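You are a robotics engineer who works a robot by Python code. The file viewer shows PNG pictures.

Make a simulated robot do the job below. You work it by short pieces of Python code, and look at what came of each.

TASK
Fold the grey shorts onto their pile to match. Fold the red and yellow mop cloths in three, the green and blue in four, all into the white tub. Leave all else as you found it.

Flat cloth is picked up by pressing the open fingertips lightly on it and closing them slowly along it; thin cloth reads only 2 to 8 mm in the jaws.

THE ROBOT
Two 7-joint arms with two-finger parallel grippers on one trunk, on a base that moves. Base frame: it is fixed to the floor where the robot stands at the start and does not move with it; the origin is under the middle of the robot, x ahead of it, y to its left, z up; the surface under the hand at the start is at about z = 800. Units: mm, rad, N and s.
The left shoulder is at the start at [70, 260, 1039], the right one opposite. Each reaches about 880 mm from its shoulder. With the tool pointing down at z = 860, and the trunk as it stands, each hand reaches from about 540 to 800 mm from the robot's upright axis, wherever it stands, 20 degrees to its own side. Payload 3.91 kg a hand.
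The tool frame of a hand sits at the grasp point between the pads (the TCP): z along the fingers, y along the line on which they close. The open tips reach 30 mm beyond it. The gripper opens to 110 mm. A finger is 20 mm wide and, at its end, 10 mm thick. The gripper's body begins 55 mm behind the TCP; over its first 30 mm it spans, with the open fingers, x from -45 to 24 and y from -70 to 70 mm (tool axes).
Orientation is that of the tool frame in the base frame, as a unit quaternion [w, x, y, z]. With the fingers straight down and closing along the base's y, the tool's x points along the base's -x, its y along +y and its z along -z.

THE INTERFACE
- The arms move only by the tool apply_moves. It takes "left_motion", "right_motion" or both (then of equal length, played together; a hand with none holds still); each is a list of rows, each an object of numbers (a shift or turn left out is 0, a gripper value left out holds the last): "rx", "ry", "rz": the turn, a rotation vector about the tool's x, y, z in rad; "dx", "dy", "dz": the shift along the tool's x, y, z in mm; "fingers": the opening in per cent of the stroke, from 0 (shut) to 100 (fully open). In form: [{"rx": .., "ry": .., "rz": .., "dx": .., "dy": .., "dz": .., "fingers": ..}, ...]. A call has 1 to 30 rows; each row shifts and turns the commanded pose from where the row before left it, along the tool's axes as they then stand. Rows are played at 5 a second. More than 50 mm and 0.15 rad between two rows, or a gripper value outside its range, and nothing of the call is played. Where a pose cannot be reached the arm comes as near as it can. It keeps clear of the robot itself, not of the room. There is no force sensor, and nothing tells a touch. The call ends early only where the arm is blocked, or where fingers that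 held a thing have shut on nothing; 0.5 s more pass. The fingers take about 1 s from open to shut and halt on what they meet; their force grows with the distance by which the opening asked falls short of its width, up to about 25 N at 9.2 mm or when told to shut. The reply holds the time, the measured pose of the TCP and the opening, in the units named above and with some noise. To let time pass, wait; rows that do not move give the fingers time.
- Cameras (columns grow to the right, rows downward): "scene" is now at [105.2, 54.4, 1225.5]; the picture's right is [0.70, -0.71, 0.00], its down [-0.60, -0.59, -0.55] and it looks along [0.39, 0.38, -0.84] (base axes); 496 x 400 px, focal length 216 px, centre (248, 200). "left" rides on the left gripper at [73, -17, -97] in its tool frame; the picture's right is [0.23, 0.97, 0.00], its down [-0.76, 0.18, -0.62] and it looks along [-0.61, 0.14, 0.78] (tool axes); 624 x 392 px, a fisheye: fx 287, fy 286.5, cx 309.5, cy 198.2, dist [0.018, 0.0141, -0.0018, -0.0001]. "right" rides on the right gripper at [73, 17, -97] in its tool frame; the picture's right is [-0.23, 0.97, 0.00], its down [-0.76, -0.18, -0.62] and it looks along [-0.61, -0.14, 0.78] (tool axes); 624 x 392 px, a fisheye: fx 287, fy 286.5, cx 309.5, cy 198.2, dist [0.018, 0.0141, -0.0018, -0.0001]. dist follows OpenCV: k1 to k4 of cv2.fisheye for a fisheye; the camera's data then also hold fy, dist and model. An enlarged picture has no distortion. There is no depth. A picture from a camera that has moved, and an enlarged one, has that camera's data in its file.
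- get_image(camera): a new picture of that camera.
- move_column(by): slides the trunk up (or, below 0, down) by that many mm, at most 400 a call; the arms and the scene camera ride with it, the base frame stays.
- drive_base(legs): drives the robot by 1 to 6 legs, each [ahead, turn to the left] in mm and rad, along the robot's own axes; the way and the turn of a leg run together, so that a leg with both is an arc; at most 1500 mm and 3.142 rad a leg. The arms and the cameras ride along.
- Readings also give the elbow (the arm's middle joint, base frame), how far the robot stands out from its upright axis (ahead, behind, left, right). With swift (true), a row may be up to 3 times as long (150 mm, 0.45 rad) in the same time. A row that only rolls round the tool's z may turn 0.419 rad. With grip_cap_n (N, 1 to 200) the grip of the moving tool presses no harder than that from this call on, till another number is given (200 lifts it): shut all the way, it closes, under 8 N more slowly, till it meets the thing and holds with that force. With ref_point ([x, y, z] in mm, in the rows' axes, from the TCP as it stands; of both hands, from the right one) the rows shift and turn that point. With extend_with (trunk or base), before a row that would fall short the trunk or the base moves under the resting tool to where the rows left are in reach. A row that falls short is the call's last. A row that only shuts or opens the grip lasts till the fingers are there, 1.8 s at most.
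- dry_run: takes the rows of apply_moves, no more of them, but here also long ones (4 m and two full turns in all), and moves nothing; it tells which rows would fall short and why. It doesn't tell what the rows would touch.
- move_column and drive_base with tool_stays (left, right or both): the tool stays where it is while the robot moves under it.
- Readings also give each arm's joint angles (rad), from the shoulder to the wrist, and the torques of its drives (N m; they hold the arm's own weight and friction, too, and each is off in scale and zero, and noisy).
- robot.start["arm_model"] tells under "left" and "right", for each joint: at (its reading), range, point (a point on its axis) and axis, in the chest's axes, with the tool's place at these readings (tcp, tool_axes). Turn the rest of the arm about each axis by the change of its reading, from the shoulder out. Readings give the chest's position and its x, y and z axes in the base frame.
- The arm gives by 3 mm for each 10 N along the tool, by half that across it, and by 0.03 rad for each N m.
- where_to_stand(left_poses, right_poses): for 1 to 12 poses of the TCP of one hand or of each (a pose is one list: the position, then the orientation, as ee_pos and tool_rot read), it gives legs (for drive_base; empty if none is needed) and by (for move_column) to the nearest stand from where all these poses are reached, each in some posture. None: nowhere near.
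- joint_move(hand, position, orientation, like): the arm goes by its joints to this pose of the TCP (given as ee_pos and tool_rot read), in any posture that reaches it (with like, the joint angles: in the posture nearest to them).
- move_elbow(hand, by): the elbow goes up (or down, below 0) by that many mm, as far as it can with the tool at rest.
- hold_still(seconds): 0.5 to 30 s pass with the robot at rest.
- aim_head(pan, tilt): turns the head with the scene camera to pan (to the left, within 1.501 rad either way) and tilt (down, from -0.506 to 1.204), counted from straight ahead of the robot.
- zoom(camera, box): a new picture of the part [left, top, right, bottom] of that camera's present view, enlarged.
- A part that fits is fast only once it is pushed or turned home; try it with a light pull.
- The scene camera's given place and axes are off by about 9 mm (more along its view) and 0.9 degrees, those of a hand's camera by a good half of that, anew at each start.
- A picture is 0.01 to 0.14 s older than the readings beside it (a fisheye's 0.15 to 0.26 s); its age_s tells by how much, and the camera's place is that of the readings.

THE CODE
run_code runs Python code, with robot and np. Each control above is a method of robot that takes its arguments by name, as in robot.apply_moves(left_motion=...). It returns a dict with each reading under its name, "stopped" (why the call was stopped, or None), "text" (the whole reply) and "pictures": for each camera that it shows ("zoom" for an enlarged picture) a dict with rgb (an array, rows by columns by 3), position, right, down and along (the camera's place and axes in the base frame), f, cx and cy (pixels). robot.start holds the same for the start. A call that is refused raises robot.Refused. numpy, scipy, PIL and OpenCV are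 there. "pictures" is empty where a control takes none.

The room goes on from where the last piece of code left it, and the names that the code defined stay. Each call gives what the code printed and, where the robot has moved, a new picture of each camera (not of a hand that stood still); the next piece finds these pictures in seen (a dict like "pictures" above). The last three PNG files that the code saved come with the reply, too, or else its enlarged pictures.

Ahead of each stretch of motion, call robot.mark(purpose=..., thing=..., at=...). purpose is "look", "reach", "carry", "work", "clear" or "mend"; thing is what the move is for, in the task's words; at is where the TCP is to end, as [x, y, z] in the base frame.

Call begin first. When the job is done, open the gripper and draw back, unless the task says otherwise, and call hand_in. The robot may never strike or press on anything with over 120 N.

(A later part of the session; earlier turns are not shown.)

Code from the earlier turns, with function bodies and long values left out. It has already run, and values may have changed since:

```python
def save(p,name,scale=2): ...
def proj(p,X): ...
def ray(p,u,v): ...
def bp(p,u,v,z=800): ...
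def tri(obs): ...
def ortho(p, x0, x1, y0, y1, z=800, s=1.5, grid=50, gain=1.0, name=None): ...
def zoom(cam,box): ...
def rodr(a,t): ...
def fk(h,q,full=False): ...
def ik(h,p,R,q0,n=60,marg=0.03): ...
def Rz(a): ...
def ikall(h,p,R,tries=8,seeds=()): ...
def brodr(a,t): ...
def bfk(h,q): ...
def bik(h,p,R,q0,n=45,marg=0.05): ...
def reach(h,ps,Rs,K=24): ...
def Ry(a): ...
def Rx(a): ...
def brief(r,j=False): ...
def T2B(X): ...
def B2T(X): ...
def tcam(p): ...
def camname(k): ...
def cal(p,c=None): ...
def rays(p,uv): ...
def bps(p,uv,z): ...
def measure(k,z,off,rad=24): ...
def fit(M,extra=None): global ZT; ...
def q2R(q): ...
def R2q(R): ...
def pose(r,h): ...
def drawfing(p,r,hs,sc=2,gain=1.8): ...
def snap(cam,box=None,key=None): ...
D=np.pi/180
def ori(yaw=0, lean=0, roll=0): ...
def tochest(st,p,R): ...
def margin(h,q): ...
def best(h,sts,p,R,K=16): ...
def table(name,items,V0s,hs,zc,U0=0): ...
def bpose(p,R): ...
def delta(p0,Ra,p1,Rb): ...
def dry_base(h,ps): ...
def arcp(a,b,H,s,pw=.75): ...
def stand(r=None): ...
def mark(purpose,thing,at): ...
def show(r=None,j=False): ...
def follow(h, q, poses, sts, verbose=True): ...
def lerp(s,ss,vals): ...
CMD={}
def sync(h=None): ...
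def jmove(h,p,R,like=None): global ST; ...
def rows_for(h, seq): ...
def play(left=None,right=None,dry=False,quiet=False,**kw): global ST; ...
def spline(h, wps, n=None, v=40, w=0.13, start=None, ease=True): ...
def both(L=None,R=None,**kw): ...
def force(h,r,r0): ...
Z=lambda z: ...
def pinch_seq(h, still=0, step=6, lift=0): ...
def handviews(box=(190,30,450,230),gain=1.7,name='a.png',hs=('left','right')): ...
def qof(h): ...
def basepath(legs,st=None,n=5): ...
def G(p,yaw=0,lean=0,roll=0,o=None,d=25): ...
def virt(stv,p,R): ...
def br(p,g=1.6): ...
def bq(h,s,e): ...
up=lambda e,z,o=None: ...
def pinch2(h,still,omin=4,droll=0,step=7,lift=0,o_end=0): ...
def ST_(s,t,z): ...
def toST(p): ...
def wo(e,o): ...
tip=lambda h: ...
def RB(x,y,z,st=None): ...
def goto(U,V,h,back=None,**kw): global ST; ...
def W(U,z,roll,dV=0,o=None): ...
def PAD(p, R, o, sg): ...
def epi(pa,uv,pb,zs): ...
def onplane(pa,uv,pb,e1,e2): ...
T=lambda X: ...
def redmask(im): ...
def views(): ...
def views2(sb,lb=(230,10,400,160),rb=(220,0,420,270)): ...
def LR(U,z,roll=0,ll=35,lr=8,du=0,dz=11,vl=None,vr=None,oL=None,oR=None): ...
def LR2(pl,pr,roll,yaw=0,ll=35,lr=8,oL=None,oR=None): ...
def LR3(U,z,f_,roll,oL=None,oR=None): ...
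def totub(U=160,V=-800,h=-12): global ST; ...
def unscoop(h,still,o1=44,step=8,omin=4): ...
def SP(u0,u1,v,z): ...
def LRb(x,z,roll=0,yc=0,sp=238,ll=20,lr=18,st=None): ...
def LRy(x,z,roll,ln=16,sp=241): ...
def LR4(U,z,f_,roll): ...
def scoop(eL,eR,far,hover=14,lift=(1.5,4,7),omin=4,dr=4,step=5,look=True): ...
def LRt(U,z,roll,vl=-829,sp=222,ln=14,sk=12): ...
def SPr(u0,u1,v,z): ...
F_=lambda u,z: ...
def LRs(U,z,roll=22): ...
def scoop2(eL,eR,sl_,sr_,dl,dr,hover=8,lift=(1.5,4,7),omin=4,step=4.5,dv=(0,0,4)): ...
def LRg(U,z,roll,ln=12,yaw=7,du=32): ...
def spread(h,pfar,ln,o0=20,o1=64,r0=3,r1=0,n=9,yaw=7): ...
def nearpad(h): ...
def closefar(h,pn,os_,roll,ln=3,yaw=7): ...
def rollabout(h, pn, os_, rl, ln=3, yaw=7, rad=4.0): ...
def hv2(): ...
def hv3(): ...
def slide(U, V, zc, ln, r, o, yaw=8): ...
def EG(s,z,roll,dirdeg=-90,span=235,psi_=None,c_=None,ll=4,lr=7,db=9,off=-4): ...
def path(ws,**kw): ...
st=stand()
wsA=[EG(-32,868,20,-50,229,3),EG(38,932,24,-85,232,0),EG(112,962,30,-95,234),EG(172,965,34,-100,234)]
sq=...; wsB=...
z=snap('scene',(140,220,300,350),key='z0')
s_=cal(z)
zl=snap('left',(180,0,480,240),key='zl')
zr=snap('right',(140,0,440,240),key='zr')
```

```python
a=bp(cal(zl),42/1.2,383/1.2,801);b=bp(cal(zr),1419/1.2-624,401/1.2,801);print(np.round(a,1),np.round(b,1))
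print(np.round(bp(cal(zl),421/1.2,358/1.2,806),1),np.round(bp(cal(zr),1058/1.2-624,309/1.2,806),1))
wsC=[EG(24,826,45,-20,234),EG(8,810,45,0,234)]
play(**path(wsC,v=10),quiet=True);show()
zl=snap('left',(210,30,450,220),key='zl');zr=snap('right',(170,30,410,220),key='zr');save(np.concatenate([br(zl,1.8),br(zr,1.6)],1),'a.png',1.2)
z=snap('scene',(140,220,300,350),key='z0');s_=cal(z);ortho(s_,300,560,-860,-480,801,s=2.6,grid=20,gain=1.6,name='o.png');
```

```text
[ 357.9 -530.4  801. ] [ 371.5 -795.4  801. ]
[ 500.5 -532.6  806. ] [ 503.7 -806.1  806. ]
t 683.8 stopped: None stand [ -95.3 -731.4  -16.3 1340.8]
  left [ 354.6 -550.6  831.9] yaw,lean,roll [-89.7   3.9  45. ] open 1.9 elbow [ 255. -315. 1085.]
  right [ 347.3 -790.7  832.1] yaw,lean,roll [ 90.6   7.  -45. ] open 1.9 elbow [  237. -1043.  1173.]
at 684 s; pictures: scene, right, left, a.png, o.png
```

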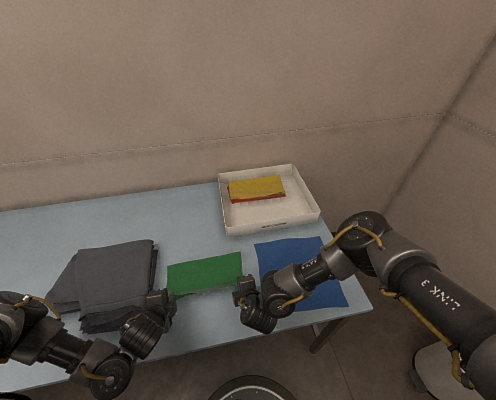

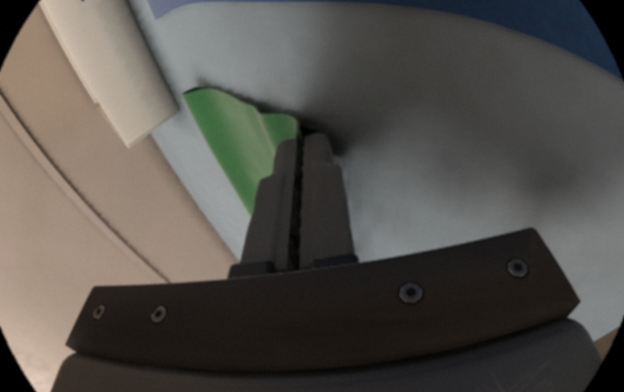

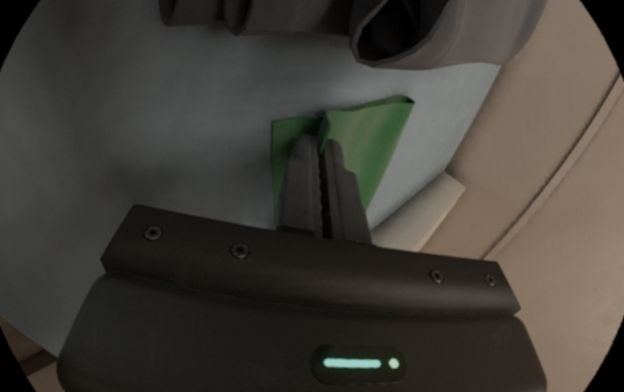

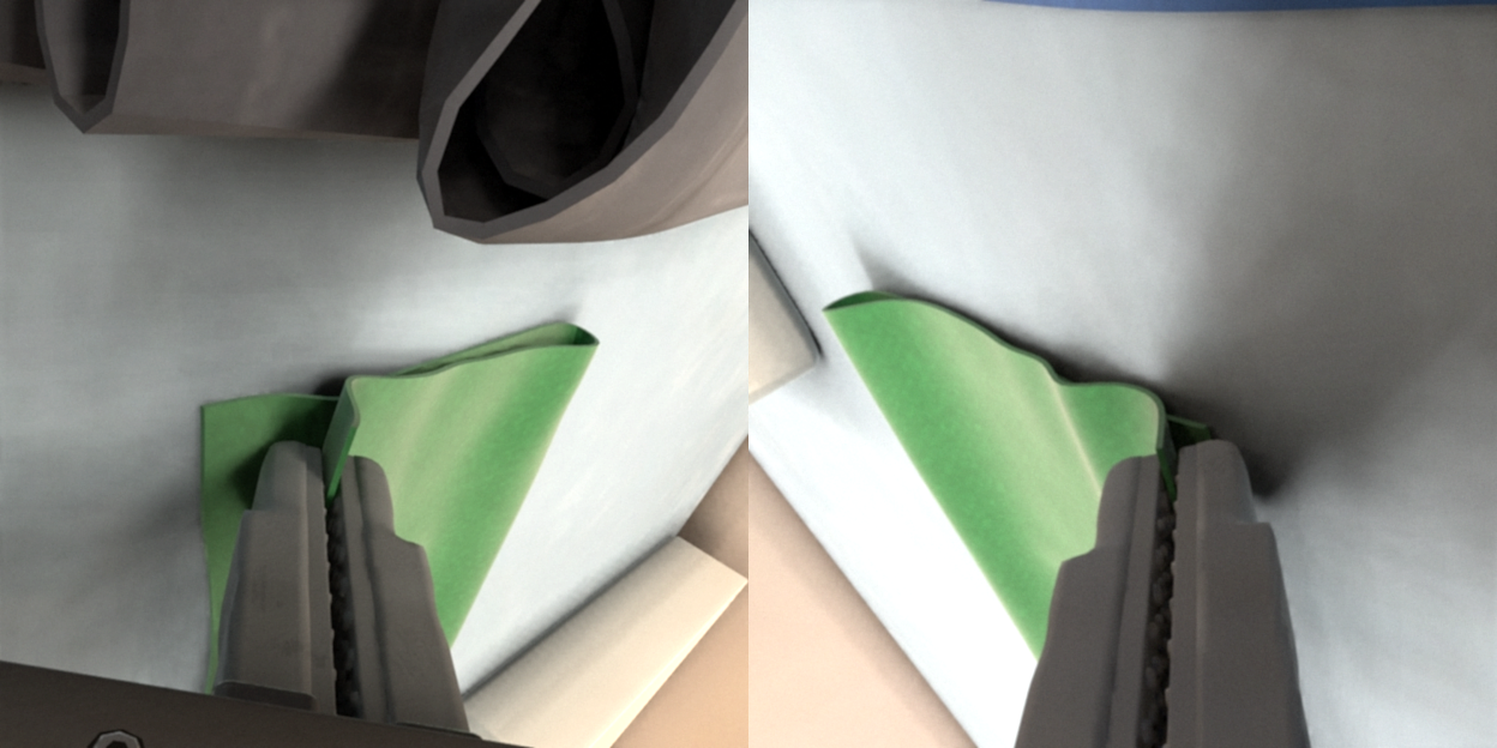

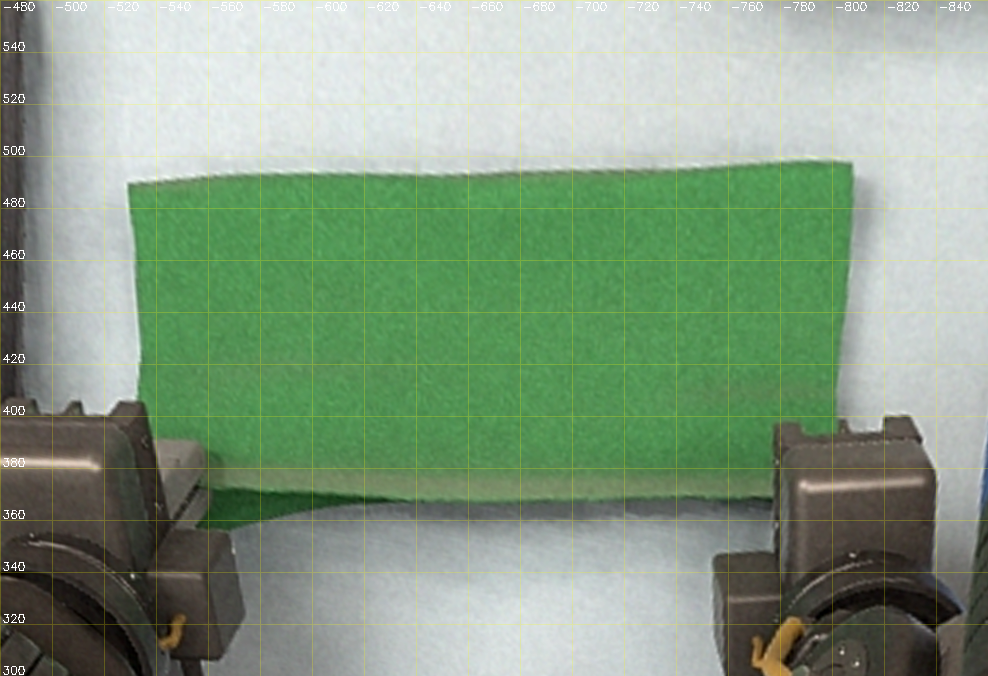

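```python
def rel(h,du,o=15):
    p,R=CMD[h];sg=1 if h=='left' else -1;u=np.array([1.,0,0]);y=R[:,1]*sg
    q=p+u*du
    return [(q,R,None),(q+y*4,R,10.),(q+y*6.5,R,o),(q+y*6.5-u*7,R,o),(q+y*6.5-u*17+Z(1),R,o),(q+y*6.5-u*26+Z(8),R,o),(q+y*6.5-u*30+Z(28),R,o)]
rl_,rr_=rel('left',-4),rel('right',1)
mark('clear','green mop cloth',rl_[-1][0])
if play(left=rl_,right=rr_,dry=True):play(left=rl_,right=rr_,quiet=True);show()
zl=snap('left',(250,30,490,220),key='zl');zr=snap('right',(130,30,370,220),key='zr');save(np.concatenate([br(zl,1.8),br(zr,1.6)],1),'a.png',1.2)
z=snap('scene',(140,220,300,350),key='z0');s_=cal(z);ortho(s_,300,560,-860,-480,801,s=2.6,grid=20,gain=1.6,name='o.png');
```

```text
dry: every row is in reach
t 685.7 stopped: None stand [ -95.4 -731.5  -16.3 1340.7]
  left [ 325.  -551.1  864.2] yaw,lean,roll [-89.6   4.   44.9] open 14.9 elbow [ 133. -292. 1036.]
  right [ 322.6 -791.4  864.3] yaw,lean,roll [ 90.3   7.1 -44.9] open 14.9 elbow [  232. -1065.  1169.]
at 686 s; pictures: scene, right, left, a.png, o.png
```

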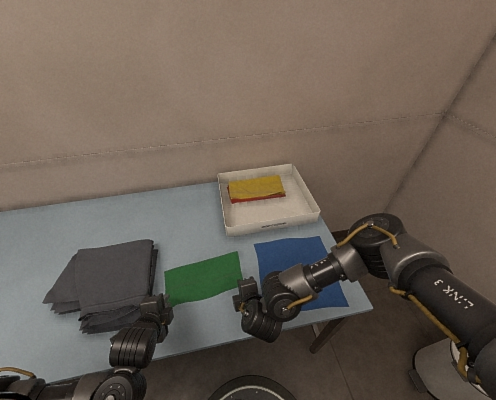

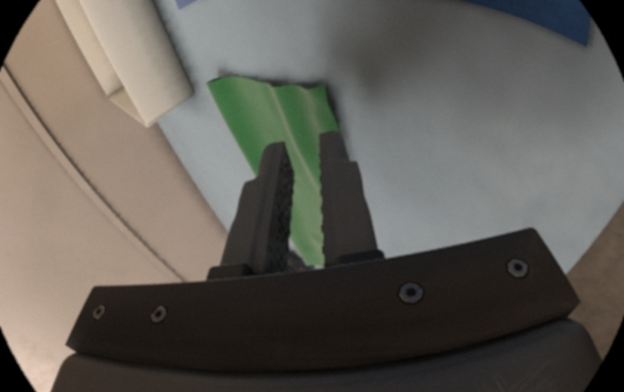

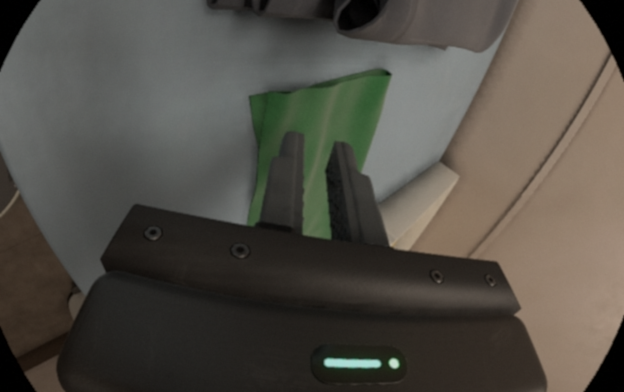

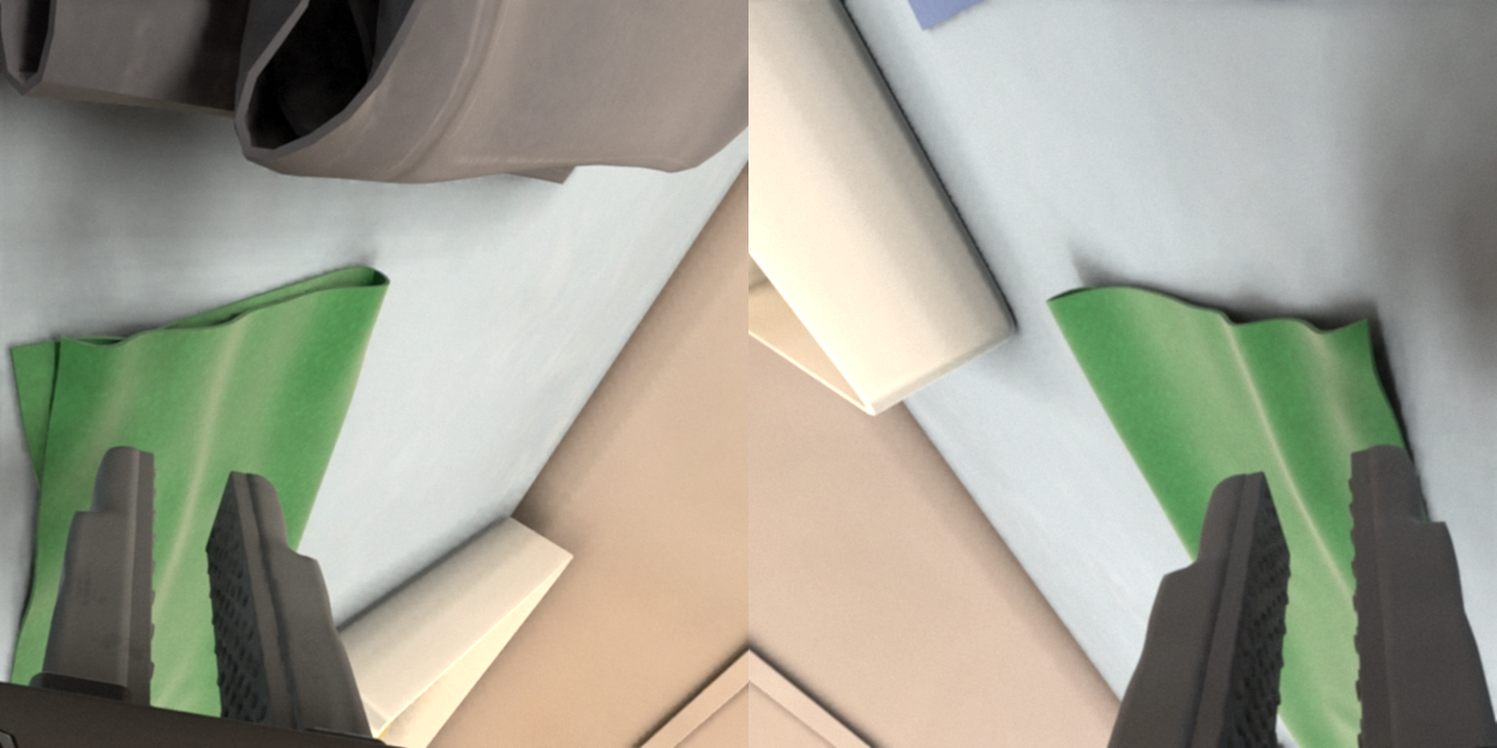

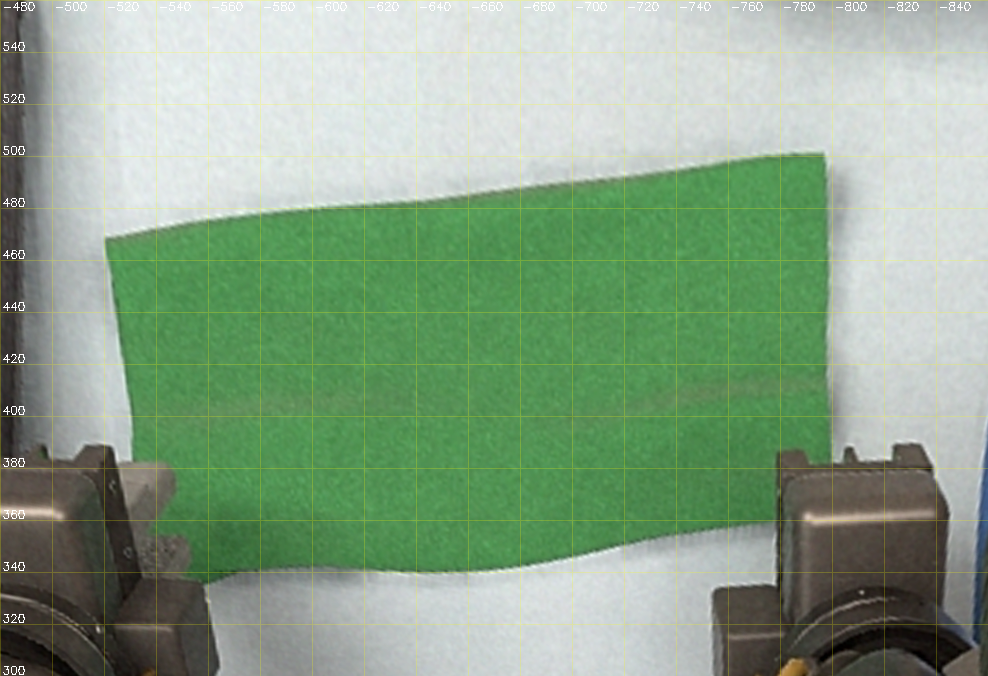

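```python
cl,cr=cal(zl),cal(zr)
for nm,c,(u,v),zz in [('L low',cl,(11,347),801),('L top',cl,(60,338),803),('L fold',cl,(388,280),806),('R top',cr,(1367-748.8,319),804),('R fold',cr,(1047-748.8,300),806)]:
    print(nm,np.round(bp(c,u/1.2,v/1.2,zz),1))
def TAN(c,ang,z,sp=95,ll=12,lr=12,o=None,roll=0):
    # pair of hands facing each other on a line through c; ang = direction from the right hand to the left hand (90 = side by side)
    t=np.array([np.cos(ang*D),np.sin(ang*D),0]);c=np.array([c[0],c[1],z],float)
    return LR2(c+t*sp/2,c-t*sp/2,roll,yaw=ang-90,ll=ll,lr=lr,oL=o,oR=o)
cM=(413,-663)
for ll,lr in((12,12),(10,16),(8,20)):
    eL,eR=TAN(cM,3.5,801,95,ll,lr,42)
    mL=G([400,-565,872],-115,8,22,o=28,d=30);mR=G([345,-765,872],65,10,-22,o=28,d=30)
    m2L=G([462,-630,858],-160,ll,4,o=42,d=30);m2R=G([355,-695,858],22,lr,-4,o=42,d=30)
    sq=both([mL,m2L,up(eL,26)],[mR,m2R,up(eR,26)],v=40,w=.13)
    s2=both([mL,m2L,up(eL,26),eL],[mR,m2R,up(eR,26),eR],v=40,w=.13)
    print(ll,lr,len(sq['left']));play(**s2,dry=True)
```

```text
L low [ 332.6 -534.   801. ]
L top [ 343.5 -532.1  803. ]
L fold [ 471.9 -523.3  806. ]
R top [ 363.7 -802.6  804. ]
R fold [ 519.6 -787.6  806. ]
12 12 17
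dry: right hand would fall short: row 9, 10, 11, 12, 13, 14, 15, 16, 17, 18 (row 9: the arm would meet the robot's body; short by 10.0 mm and 0.105 rad; no clear posture reaches the last pose from here; it does with the tool turned by [0.244, 0.087, 0.052] rad about the base axes; with extend_with the robot looks for a place from which the rows are in reach)
10 16 17
dry: right hand would fall short: row 8, 9, 10, 11, 12, 14, 15 (row 8: the arm would meet the robot's body; short by 10.0 mm and 0.122 rad; no clear posture reaches the last pose from here; it does with the tool turned by [0.244, 0.087, 0.07] rad about the base axes; with extend_with the robot looks for a place from which the rows are in reach)
8 20 17
dry: right hand would fall short: row 9, 10, 11, 12, 13, 14 (row 9: the arm would meet the robot's body; short by 10.0 mm and 0.105 rad; no clear posture reaches the last pose from here; it does with the tool turned by [0.227, 0.087, 0.087] rad about the base axes; with extend_with the robot looks for a place from which the rows are in reach)
at 686 s; pictures: scene
```

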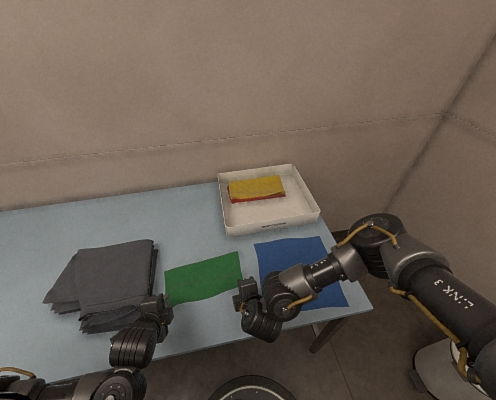

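```python
st=stand()
for h_ in(-5,0,5,10):
    for dU in(0,50):
        s=(st[0]+dU,st[1],h_,st[3]);out=[]
        for ang in(3.5,183.5):
            eL,eR=TAN(cM,ang,801,95,12,14,42)
            out+=[ang,bq('left',s,eL),bq('right',s,eR)]
        print(h_,dU,out)
```

```text
-5 0 [3.5, (0.19, [1.23, -0.01, -1.97, 0.66, -1.19, 0.24, -0.68]), (-1.0, [0.4, -0.18, -0.91, 1.31, -0.4, -1.5, 1.18]), 183.5, (0.31, [0.25, 0.11, -0.88, 1.68, 0.86, -1.69, 0.17]), (-1.0, [0.51, -0.18, -0.88, 1.32, 0.82, -1.89, 2.98])]
-5 50 [3.5, (0.31, [1.24, 0.13, -1.93, 1.08, -1.16, 0.08, -0.44]), (0.05, [0.31, -0.15, -1.04, 1.45, -0.03, -1.59, 0.93]), 183.5, (0.32, [0.08, 0.14, -0.69, 1.86, 0.03, -1.69, 0.81]), (-1.0, [0.52, -0.18, -1.08, 1.29, 1.18, -1.95, 2.76])]
0 0 [3.5, (0.05, [0.86, -0.15, -0.21, 0.43, -1.07, -1.43, -1.78]), (0.06, [0.36, -0.14, -0.86, 1.38, -0.19, -1.56, 1.0]), 183.5, (0.24, [0.24, 0.04, -0.79, 1.64, 0.48, -1.65, 0.37]), (-1.0, [0.23, 0.12, -0.58, 1.53, 0.21, -1.99, 2.98])]
0 50 [3.5, (0.19, [1.18, -0.01, -1.81, 0.85, -1.27, 0.03, -0.63]), (0.11, [0.29, -0.09, -0.99, 1.53, -0.04, -1.62, 0.97]), 183.5, (0.32, [0.18, 0.12, -0.9, 1.78, 0.41, -1.69, 0.55]), (-1.0, [0.9, -0.18, -0.47, 0.45, -1.43, -1.26, -1.2])]
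5 0 [3.5, (-1.0, [0.98, -0.18, 2.55, 0.05, 1.3, 1.06, 1.68]), (0.14, [1.0, -0.06, -1.63, 1.29, -1.29, -0.78, 2.85]), 183.5, (0.17, [0.25, -0.03, -0.76, 1.57, 0.22, -1.62, 0.51]), (-1.0, [0.94, -0.18, 2.55, 0.05, 1.45, 1.05, 1.98])]
5 50 [3.5, (-1.0, [0.5, -0.18, -0.66, 1.14, 0.8, -1.88, 2.98]), (0.18, [0.28, -0.02, -1.04, 1.6, 0.25, -1.64, 0.81]), 183.5, (0.26, [0.24, 0.06, -1.0, 1.7, 0.62, -1.68, 0.36]), (-1.0, [0.44, -0.18, -0.69, 1.28, 0.62, -1.9, 2.98])]
10 0 [3.5, (-1.0, [1.06, -0.18, -0.44, 0.05, -1.09, -1.15, -1.74]), (0.19, [0.29, -0.01, -0.85, 1.55, 0.18, -1.62, 0.78]), 183.5, (0.19, [1.0, -0.01, -1.6, 1.32, -1.28, -0.74, 2.67]), (-1.0, [1.39, -0.18, -2.55, 0.84, -0.64, 0.63, -0.11])]
10 50 [3.5, (-1.0, [0.47, -0.18, -0.75, 1.21, 0.67, -1.86, 2.98]), (0.24, [0.28, 0.04, -1.05, 1.66, 0.4, -1.67, 0.76]), 183.5, (0.19, [0.24, -0.01, -0.97, 1.64, 0.44, -1.65, 0.42]), (-1.0, [1.07, -0.18, 2.55, 0.05, 1.17, 1.31, 1.5])]
at 686 s; pictures: none, as the robot has not moved
```

```python
for dU in(80,120):
    for h_ in(-6,-2,2):
        s=(st[0]+dU,st[1]-dU*.1,h_,st[3]);out=[]
        for ll,lr in((12,12),(16,6),(6,16)):
            eL,eR=TAN(cM,3.5,801,95,ll,lr,42)
            out+=[(bq('left',s,eL)[0],bq('right',s,eR)[0])]
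        print(dU,h_,out,np.round(Rz(-h_*D)@(np.array([*cM,0])-[s[0],s[1],0])))
```

```text
80 -6 [(0.35, 0.03), (0.22, -1.0), (0.26, 0.07)] [418. 121.   0.]
80 -2 [(0.31, 0.08), (0.28, 0.02), (0.35, 0.12)] [425.  91.   0.]
80 2 [(0.22, 0.13), (0.17, 0.07), (0.27, 0.17)] [431.  61.   0.]
120 -6 [(0.3, 0.07), (0.22, -1.0), (0.39, 0.11)] [378. 121.   0.]
120 -2 [(0.34, 0.12), (0.28, 0.06), (0.29, 0.15)] [385.  94.   0.]
120 2 [(0.28, 0.16), (0.26, 0.11), (0.17, 0.2)] [391.  67.   0.]
at 686 s; pictures: none, as the robot has not moved
```

```python
sv=(st[0]+99,st[1]-12.5,2.0,st[3])
def V_(e,s=None):
    p,R=virt(s or sv,e[0],e[1]);return (p,R,e[2])
eL,eR=TAN(cM,3.5,801,95,8,15,42)
hL,hR=V_(up(eL,48)),V_(up(eR,48));print(np.round(hL[0]),np.round(hR[0]))
mL=G([372,-600,872],-118,8,22,o=28,d=30);mR=G([325,-800,865],55,10,-22,o=28,d=30)
m2L=G([385,-730,862],-168,8,5,o=42,d=30);m2R=G([280,-790,856],15,14,-4,o=42,d=30)
sq=both([mL,m2L,hL],[mR,m2R,hR],v=40,w=.14)
s2=both([mL,m2L,hL,V_(eL)],[mR,m2R,hR,V_(eR)],v=40,w=.14)
print(len(sq['left']));play(**s2,dry=True)
```

```text
[ 369. -796.  879.] [ 265. -769.  878.]
18
dry: every row is in reach
at 686 s; pictures: scene
```

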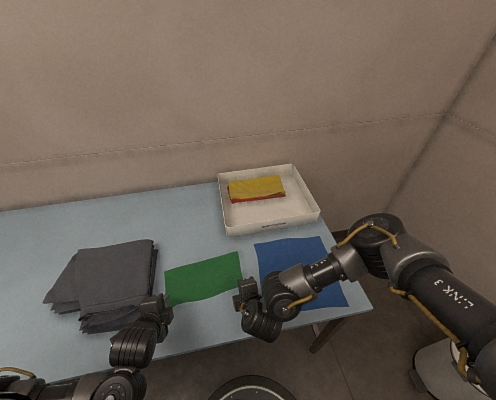

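```python
mark('reach','green mop cloth',eL[0])
play(**sq,quiet=True)
ST=robot.drive_base(legs=[[100.,float(18.3*D)]]);print(ST['text'][:120]);ST=robot.hold_still(seconds=.5);sync();show(j=True)
z=snap('scene');save(br(z,1.3),'s.png',2)
zl=snap('left',(60,0,560,260),key='zl');zr=snap('right',(60,0,560,260),key='zr')
o1=ortho(cal(zl),300,540,-830,-500,803,s=2.2,grid=20,gain=1.7);o2=ortho(cal(zr),300,540,-830,-500,803,s=2.2,grid=20,gain=1.6)
save(np.concatenate([o1,o2],1),'o.png',1)
```

```text
clock: 692.7
left_ee_pos: [632.1, -504.7, 878.6]
left_tool_rot: [0.01, 0.983, 0.171, -0.069]
left_opening: 41.3
left_joi
t 693.2 stopped: None stand [   4.1 -744.4    1.8 1341.8]
  left [ 465.1 -661.7  878.5] yaw,lean,roll [-176.6    8.1   -0.2] open 41.3 elbow [ 427. -455. 1226.]
     q [1.283, 0.119, -1.84, 1.391, -1.262, -0.093, -0.267] tau [22.29, -1.54, 7.66, 1.23, -0.03, 0.09, 0.04]
  right [ 359.6 -667.5  878.9] yaw,lean,roll [ 3.4 15.  -0. ] open 40.6 elbow [ 184. -940.  981.]
     q [0.234, -0.089, -0.988, 1.749, -0.291, -1.812, 1.244] tau [9.83, -10.27, 0.72, 7.82, 0.22, 0.04, -0.12]
at 693 s; pictures: scene, right, left, s.png, o.png
```

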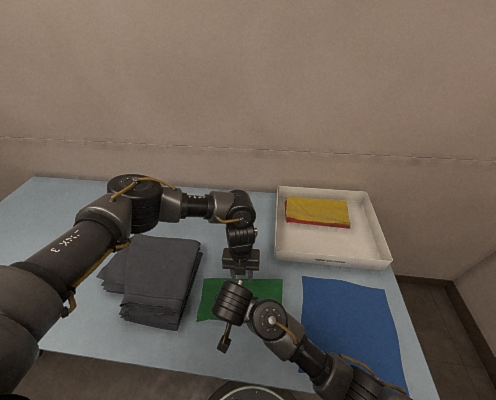

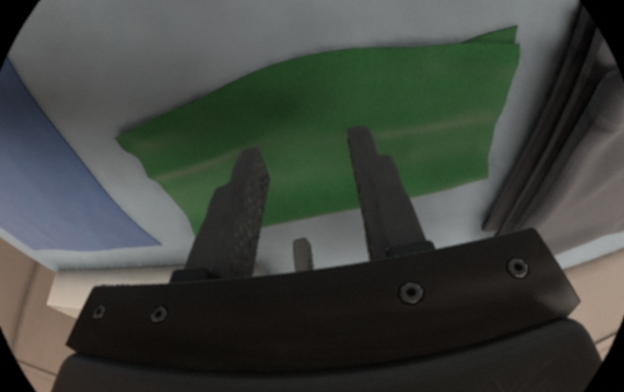

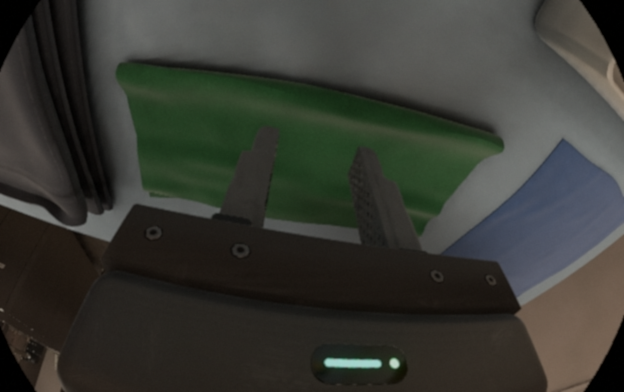

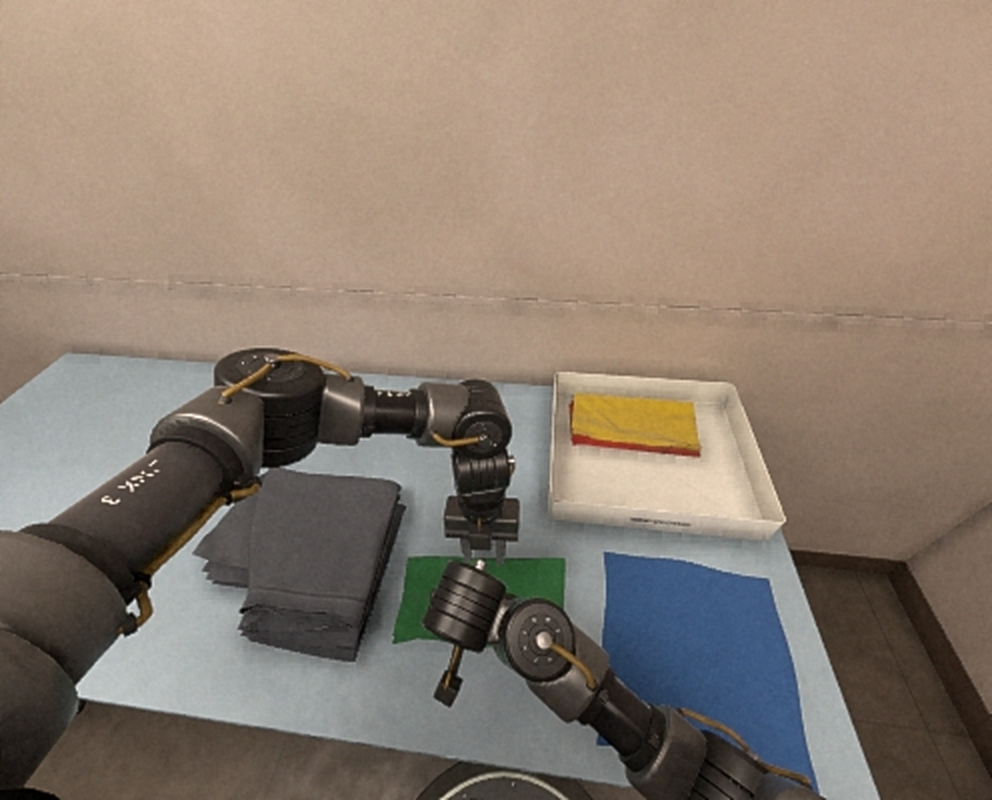

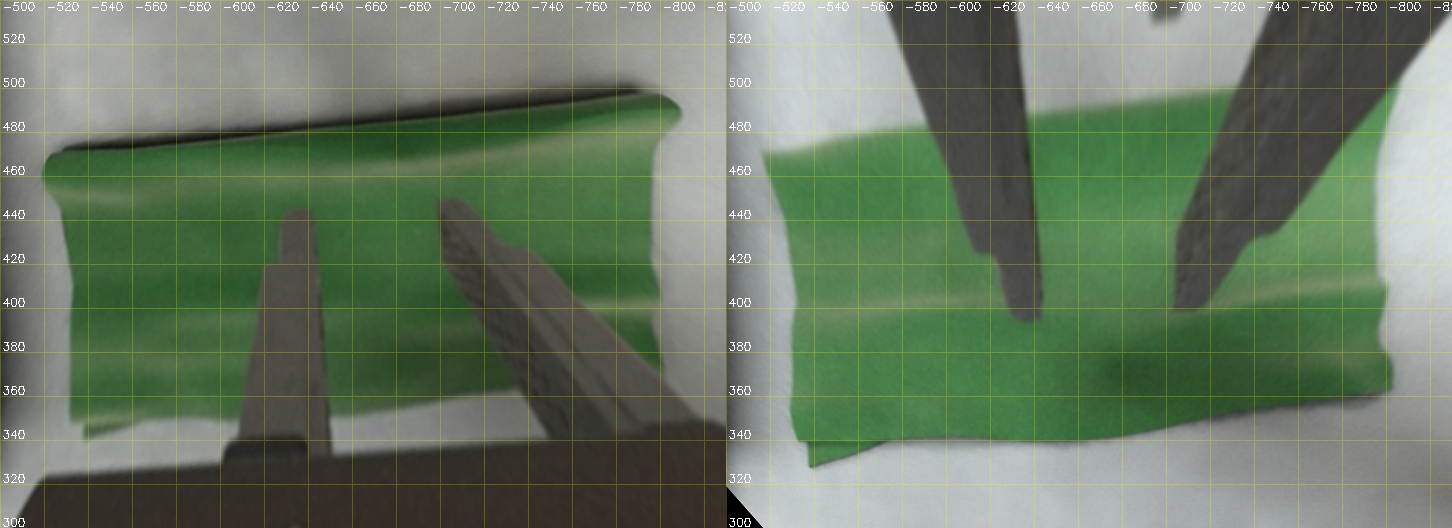

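```python
cM=(416,-663.7);eL,eR=TAN(cM,2.5,801.3,88,8,15,42)
eL=up(eL,0.3);eR=up(eR,-0.3)
sq=both([up(eL,13),eL],[up(eR,13),eR],v=13)
if play(**sq,dry=True):
    play(**sq,quiet=True);print('press',[round(float(pose(ST,h)[0][2]-CMD[h][0][2]),1) for h in('left','right')])
    handviews((200,50,420,230),1.8,'a.png')
```

```text
dry: every row is in reach
press [3.4, 3.1]
at 695 s; pictures: scene, right, left, a.png
```

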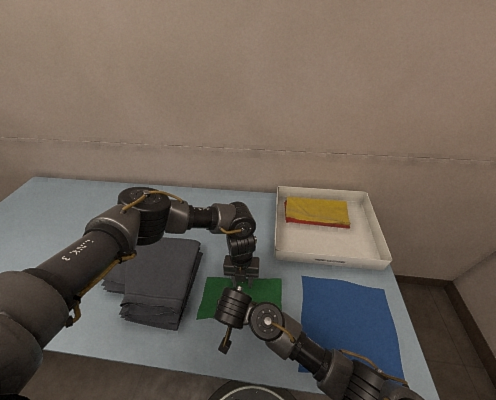

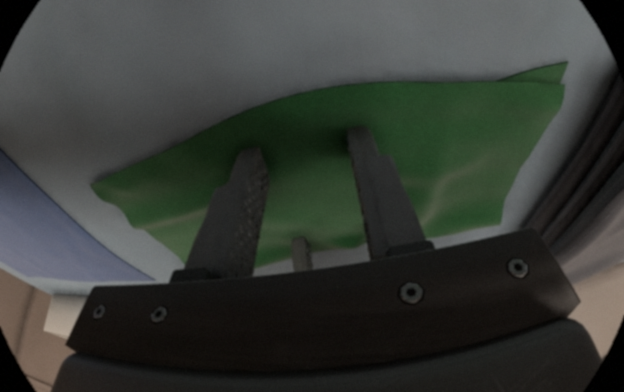

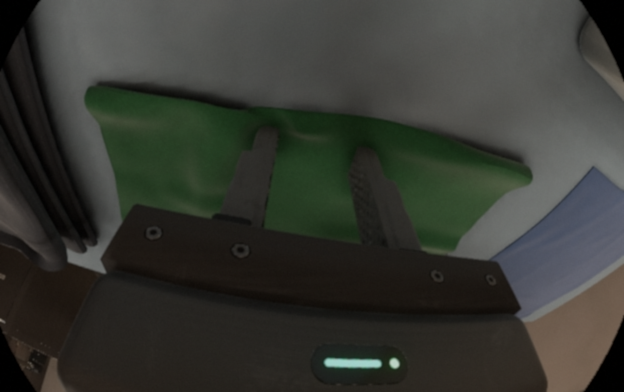

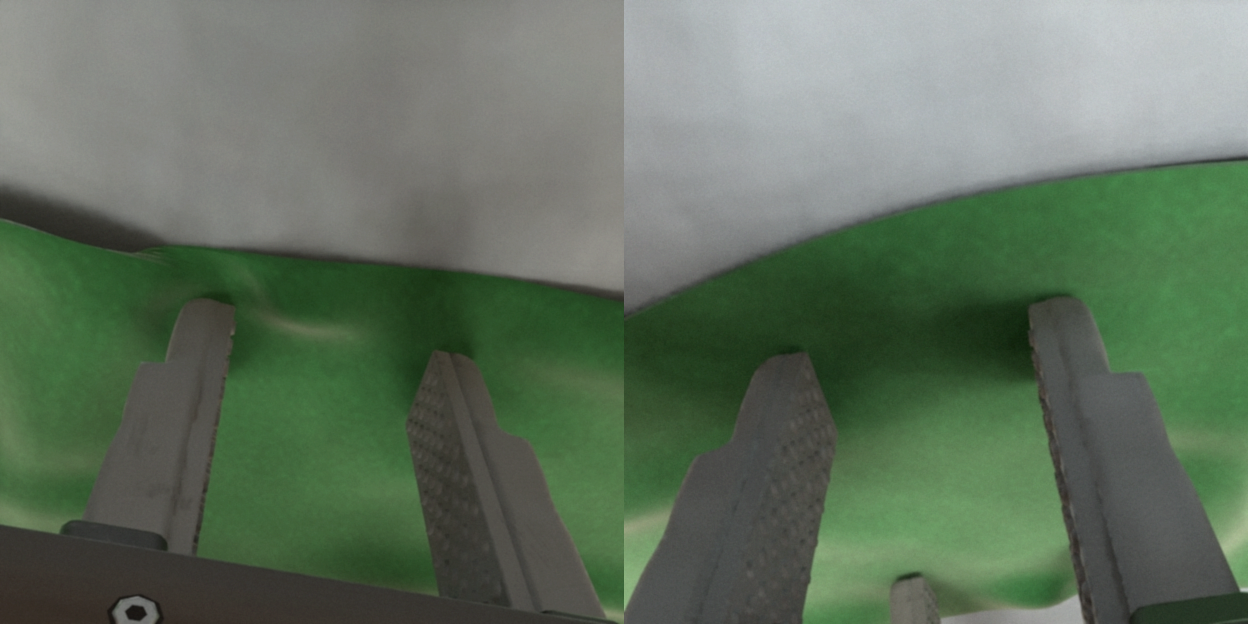

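```python
mark('work','green mop cloth',eL[0])
os_=[38,34,30,26,22,18,14]
play(left=[(eL[0],eL[1],float(o)) for o in os_],right=[(eR[0],eR[1],float(o)) for o in os_],quiet=True);show()
handviews((220,50,400,220),2.0,'a.png')
zl=snap('left',(60,0,560,260),key='zl');zr=snap('right',(60,0,560,260),key='zr')
o1=ortho(cal(zl),300,540,-830,-500,803,s=2.2,grid=20,gain=1.7);o2=ortho(cal(zr),300,540,-830,-500,803,s=2.2,grid=20,gain=1.6)
save(np.concatenate([o1,o2],1),'o.png',1)
```

```text
t 698.2 stopped: None stand [   2.9 -744.5    1.8 1341.9]
  left [ 464.5 -662.2  834.8] yaw,lean,roll [-177.8    7.6    0.2] open 14.4 elbow [ 418. -466. 1200.]
  right [ 363.8 -665.4  833.1] yaw,lean,roll [ 2.6 15.2  0.1] open 13.2 elbow [ 193. -951.  983.]
at 698 s; pictures: scene, right, left, a.png, o.png
```

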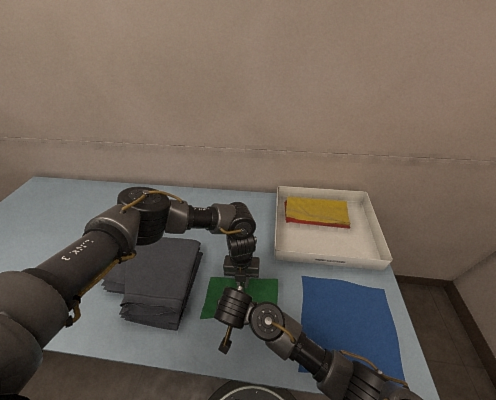

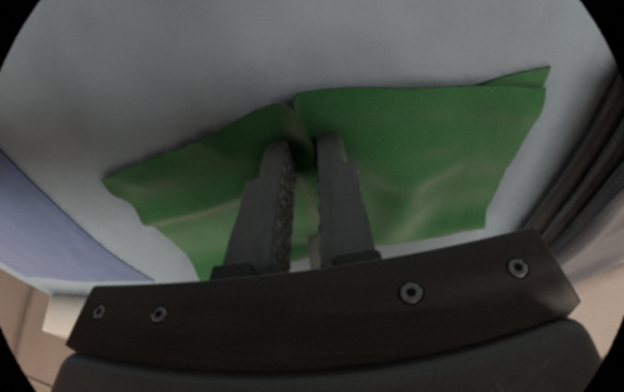

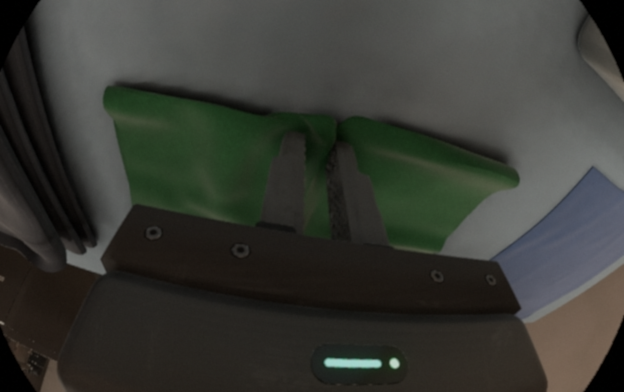

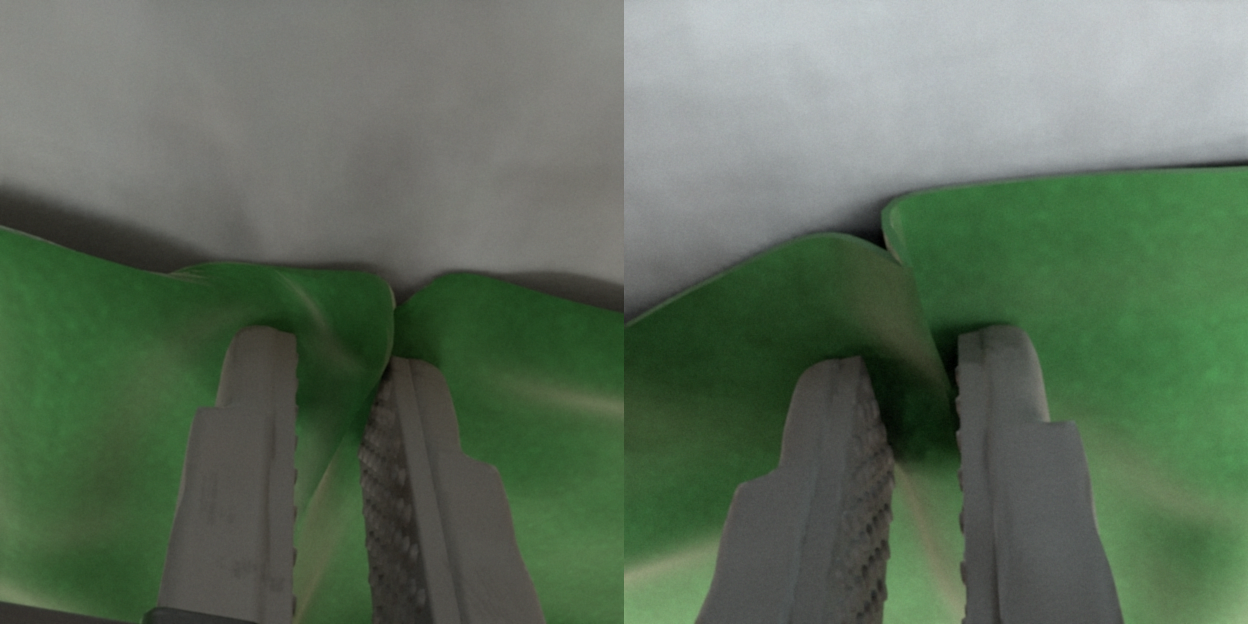

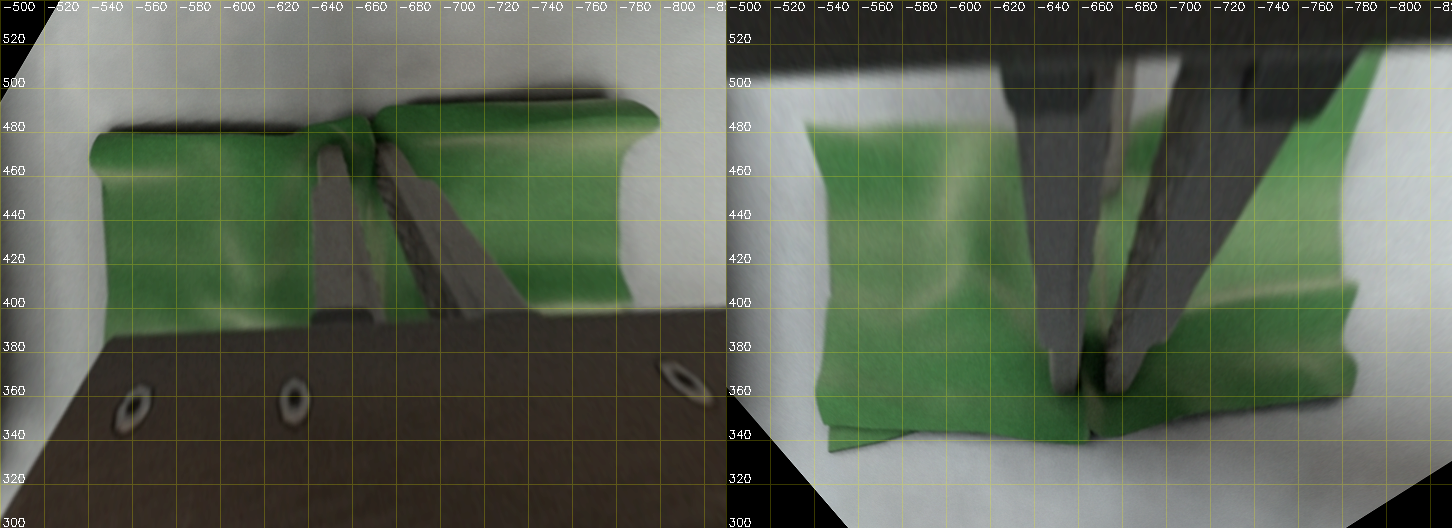

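```python
cl_=[(10,0),(6,.5),(2,1.5),(0,2),(0,2.5)]
play(left=[up(eL,dz,float(o)) for o,dz in cl_],right=[up(eR,dz,float(o)) for o,dz in cl_],quiet=True);show()
if min(ST['left_opening'],ST['right_opening'])>2:
    w=[TAN(cM,2.5,z_,88,8,15) for z_ in(815,870)]
    play(**path(w,v=14),quiet=True);show()
zl=snap('left',(120,0,500,260),key='zl');zr=snap('right',(120,0,500,260),key='zr');save(np.concatenate([br(zl,1.9),br(zr,1.8)],1),'a.png',1.2)
```

```text
t 700.0 stopped: None stand [   3.7 -744.6    1.8 1341.8]
  left [ 463.4 -662.2  835.4] yaw,lean,roll [-177.7    7.9    0.5] open 2.2 elbow [ 418. -465. 1200.]
  right [ 364.6 -665.9  833.3] yaw,lean,roll [ 2.4 15.1  0.2] open 3.1 elbow [ 193. -951.  983.]
t 701.7 stopped: None stand [   4.4 -744.     1.8 1341.7]
  left [ 463.6 -661.5  899.7] yaw,lean,roll [-177.7    7.8    0.3] open 2.2 elbow [ 433. -451. 1249.]
  right [ 364.3 -665.8  899.2] yaw,lean,roll [ 2.5 14.9  0.2] open 3.1 elbow [ 186. -931.  983.]
at 702 s; pictures: scene, right, left, a.png
```

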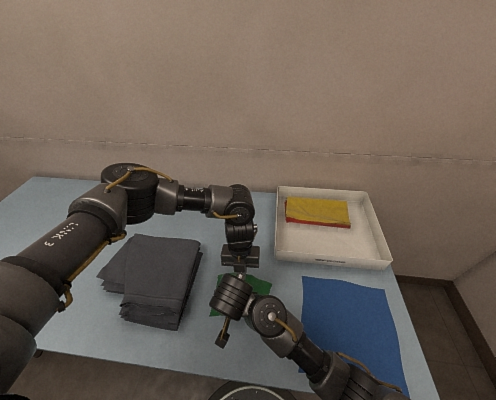

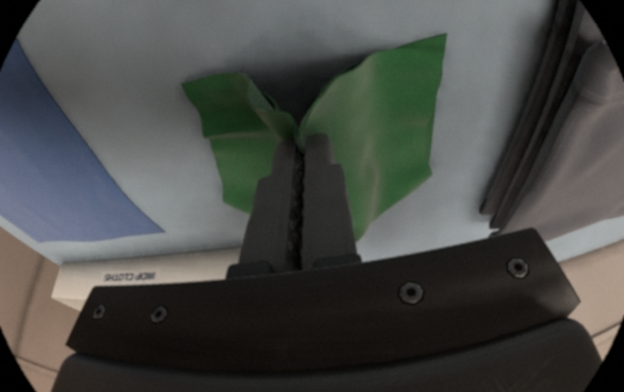

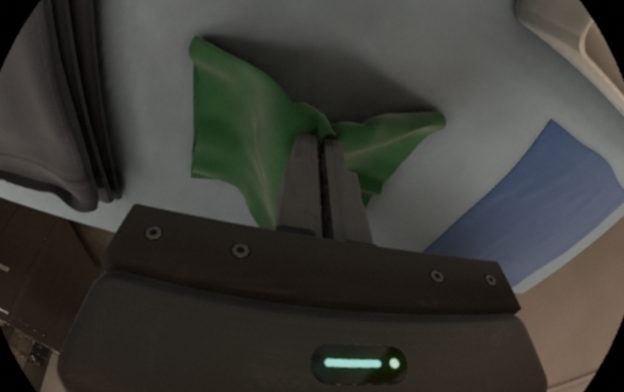

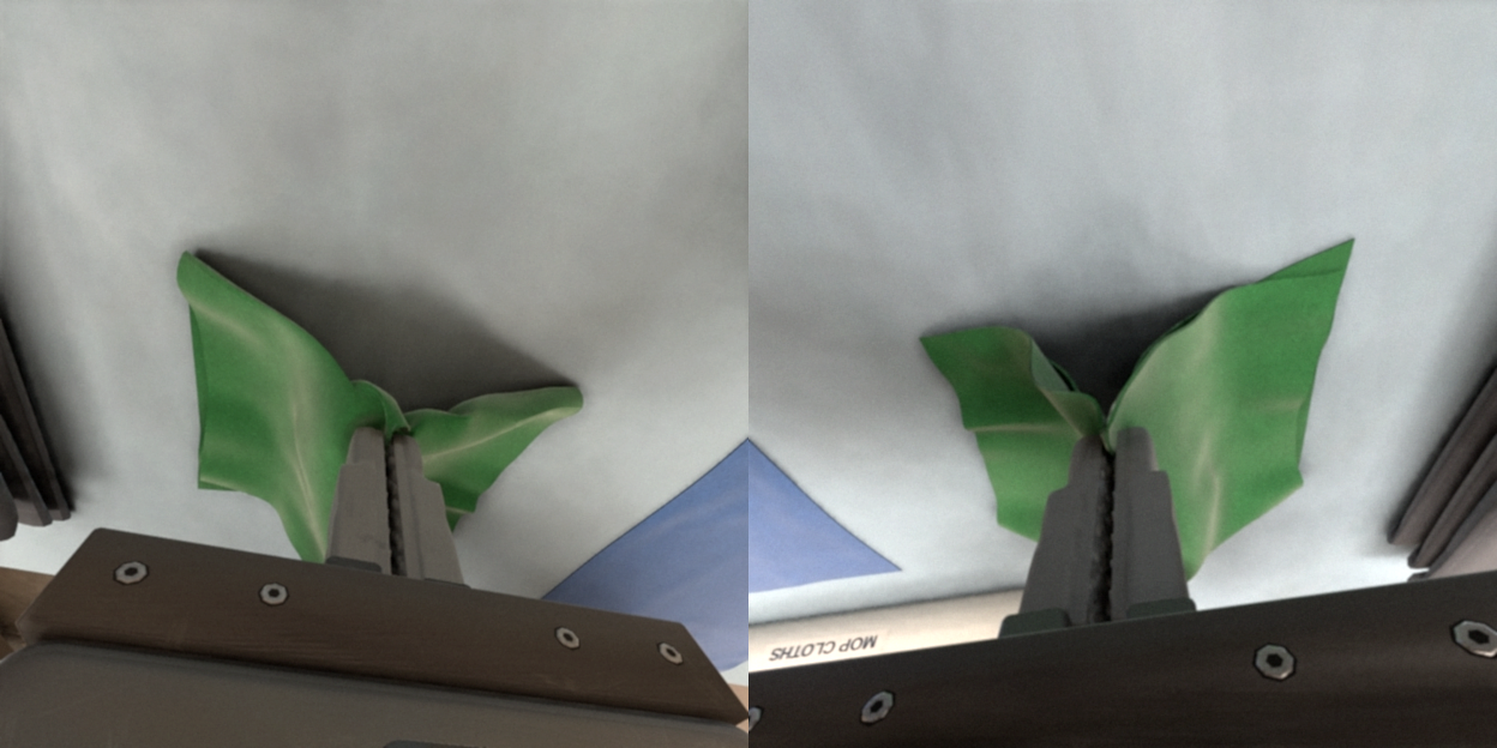

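```python
st=stand();sv=(st[0]+129.5,st[1]-9.5,st[2]-12,st[3]);print(sv)
def TV(*a,**k): 
    l,r=TAN(*a,**k);return V_(l),V_(r)
top=TV((570,-880),90,1012,88,8,15);print(np.round(top[0][0]),np.round(top[1][0]))
c1=(top[0][0]+top[1][0])[:2]/2
w=[TAN(cM,8,925,88,8,15),TAN((np.array(cM)*.6+c1*.4),45,985,88,8,15),top]
lay=[TV((600,-880),90,945,88,8,15),TV((665,-880),90,880,88,8,15),TV((725,-880),90,826,88,8,15,roll=-8)]
sq=path(w,v=35,w=.13);print(len(sq['left']))
play(**path(w+lay,v=45,w=.14),dry=True)
```

```text
(np.float64(133.88276539380382), np.float64(-753.5458261206112), np.float64(-10.204169759511462), np.float64(1341.7))
[ 447. -730. 1042.] [ 468. -828. 1041.]
17
dry: right hand would fall short: row 2, 3, 4, 5, 6, 8, 9, 10, 11, 12, 13, 14, 15, 21 (row 2: joint 6 at its end (1 is at the shoulder); short by 12.0 mm and 0.017 rad; another posture of the arm reaches the last pose; with extend_with the robot looks for a place from which the rows are in reach)
at 702 s; pictures: scene
```

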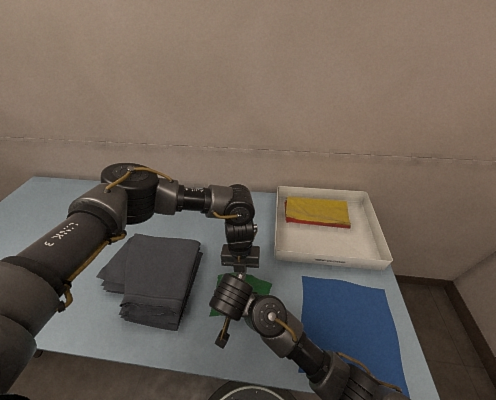

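```python
show(j=True);print([ (j['range']) for j in robot.start['arm_model']['right']['joints']] if 'joints' in robot.start['arm_model']['right'] else robot.start['arm_model']['right'].keys())
def tryw(w,**k):
    sq=path(w,**k);t=robot.dry_run(**{h+'_motion':rows_for(h,s) for h,s in sq.items()})['text'];print(len(sq['left']),t[:170]);return t.startswith('every')
for c_,a_,z_,r_ in[((450,-690),20,915,0),((470,-700),25,920,0),((450,-700),30,915,10),((480,-690),15,920,10)]:
    w=[TAN(c_,a_,z_,88,8,15,roll=r_),TAN((490,-740),60,965,88,8,15,roll=r_),TAN((480,-779),102,1010,88,8,15,roll=r_)]
    tryw(w,v=35,w=.13)
```

```text
t 701.7 stopped: None stand [   4.4 -744.     1.8 1341.7]
  left [ 463.6 -661.5  899.7] yaw,lean,roll [-177.7    7.8    0.3] open 2.2 elbow [ 433. -451. 1249.]
     q [1.347, 0.129, -1.876, 1.471, -1.241, -0.052, -0.216] tau [22.92, -0.89, 8.23, 0.84, -0.06, -0.05, 0.0]
  right [ 364.3 -665.8  899.2] yaw,lean,roll [ 2.5 14.9  0.2] open 3.1 elbow [ 186. -931.  983.]
     q [0.239, -0.113, -0.963, 1.784, -0.271, -1.869, 1.213] tau [9.91, -10.77, 0.46, 7.59, 0.23, -0.06, -0.11]
dict_keys(['at', 'range', 'point', 'axis', 'slides', 'tcp', 'tool_axes'])
Traceback (most recent call last):
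  File "code236", line 7, in <module>
    tryw(w,v=35,w=.13)
    ~~~~^^^^^^^^^^^^^^
TypeError: tryw() got multiple values for argument 'w'
at 702 s; pictures: none, as the robot has not moved
```

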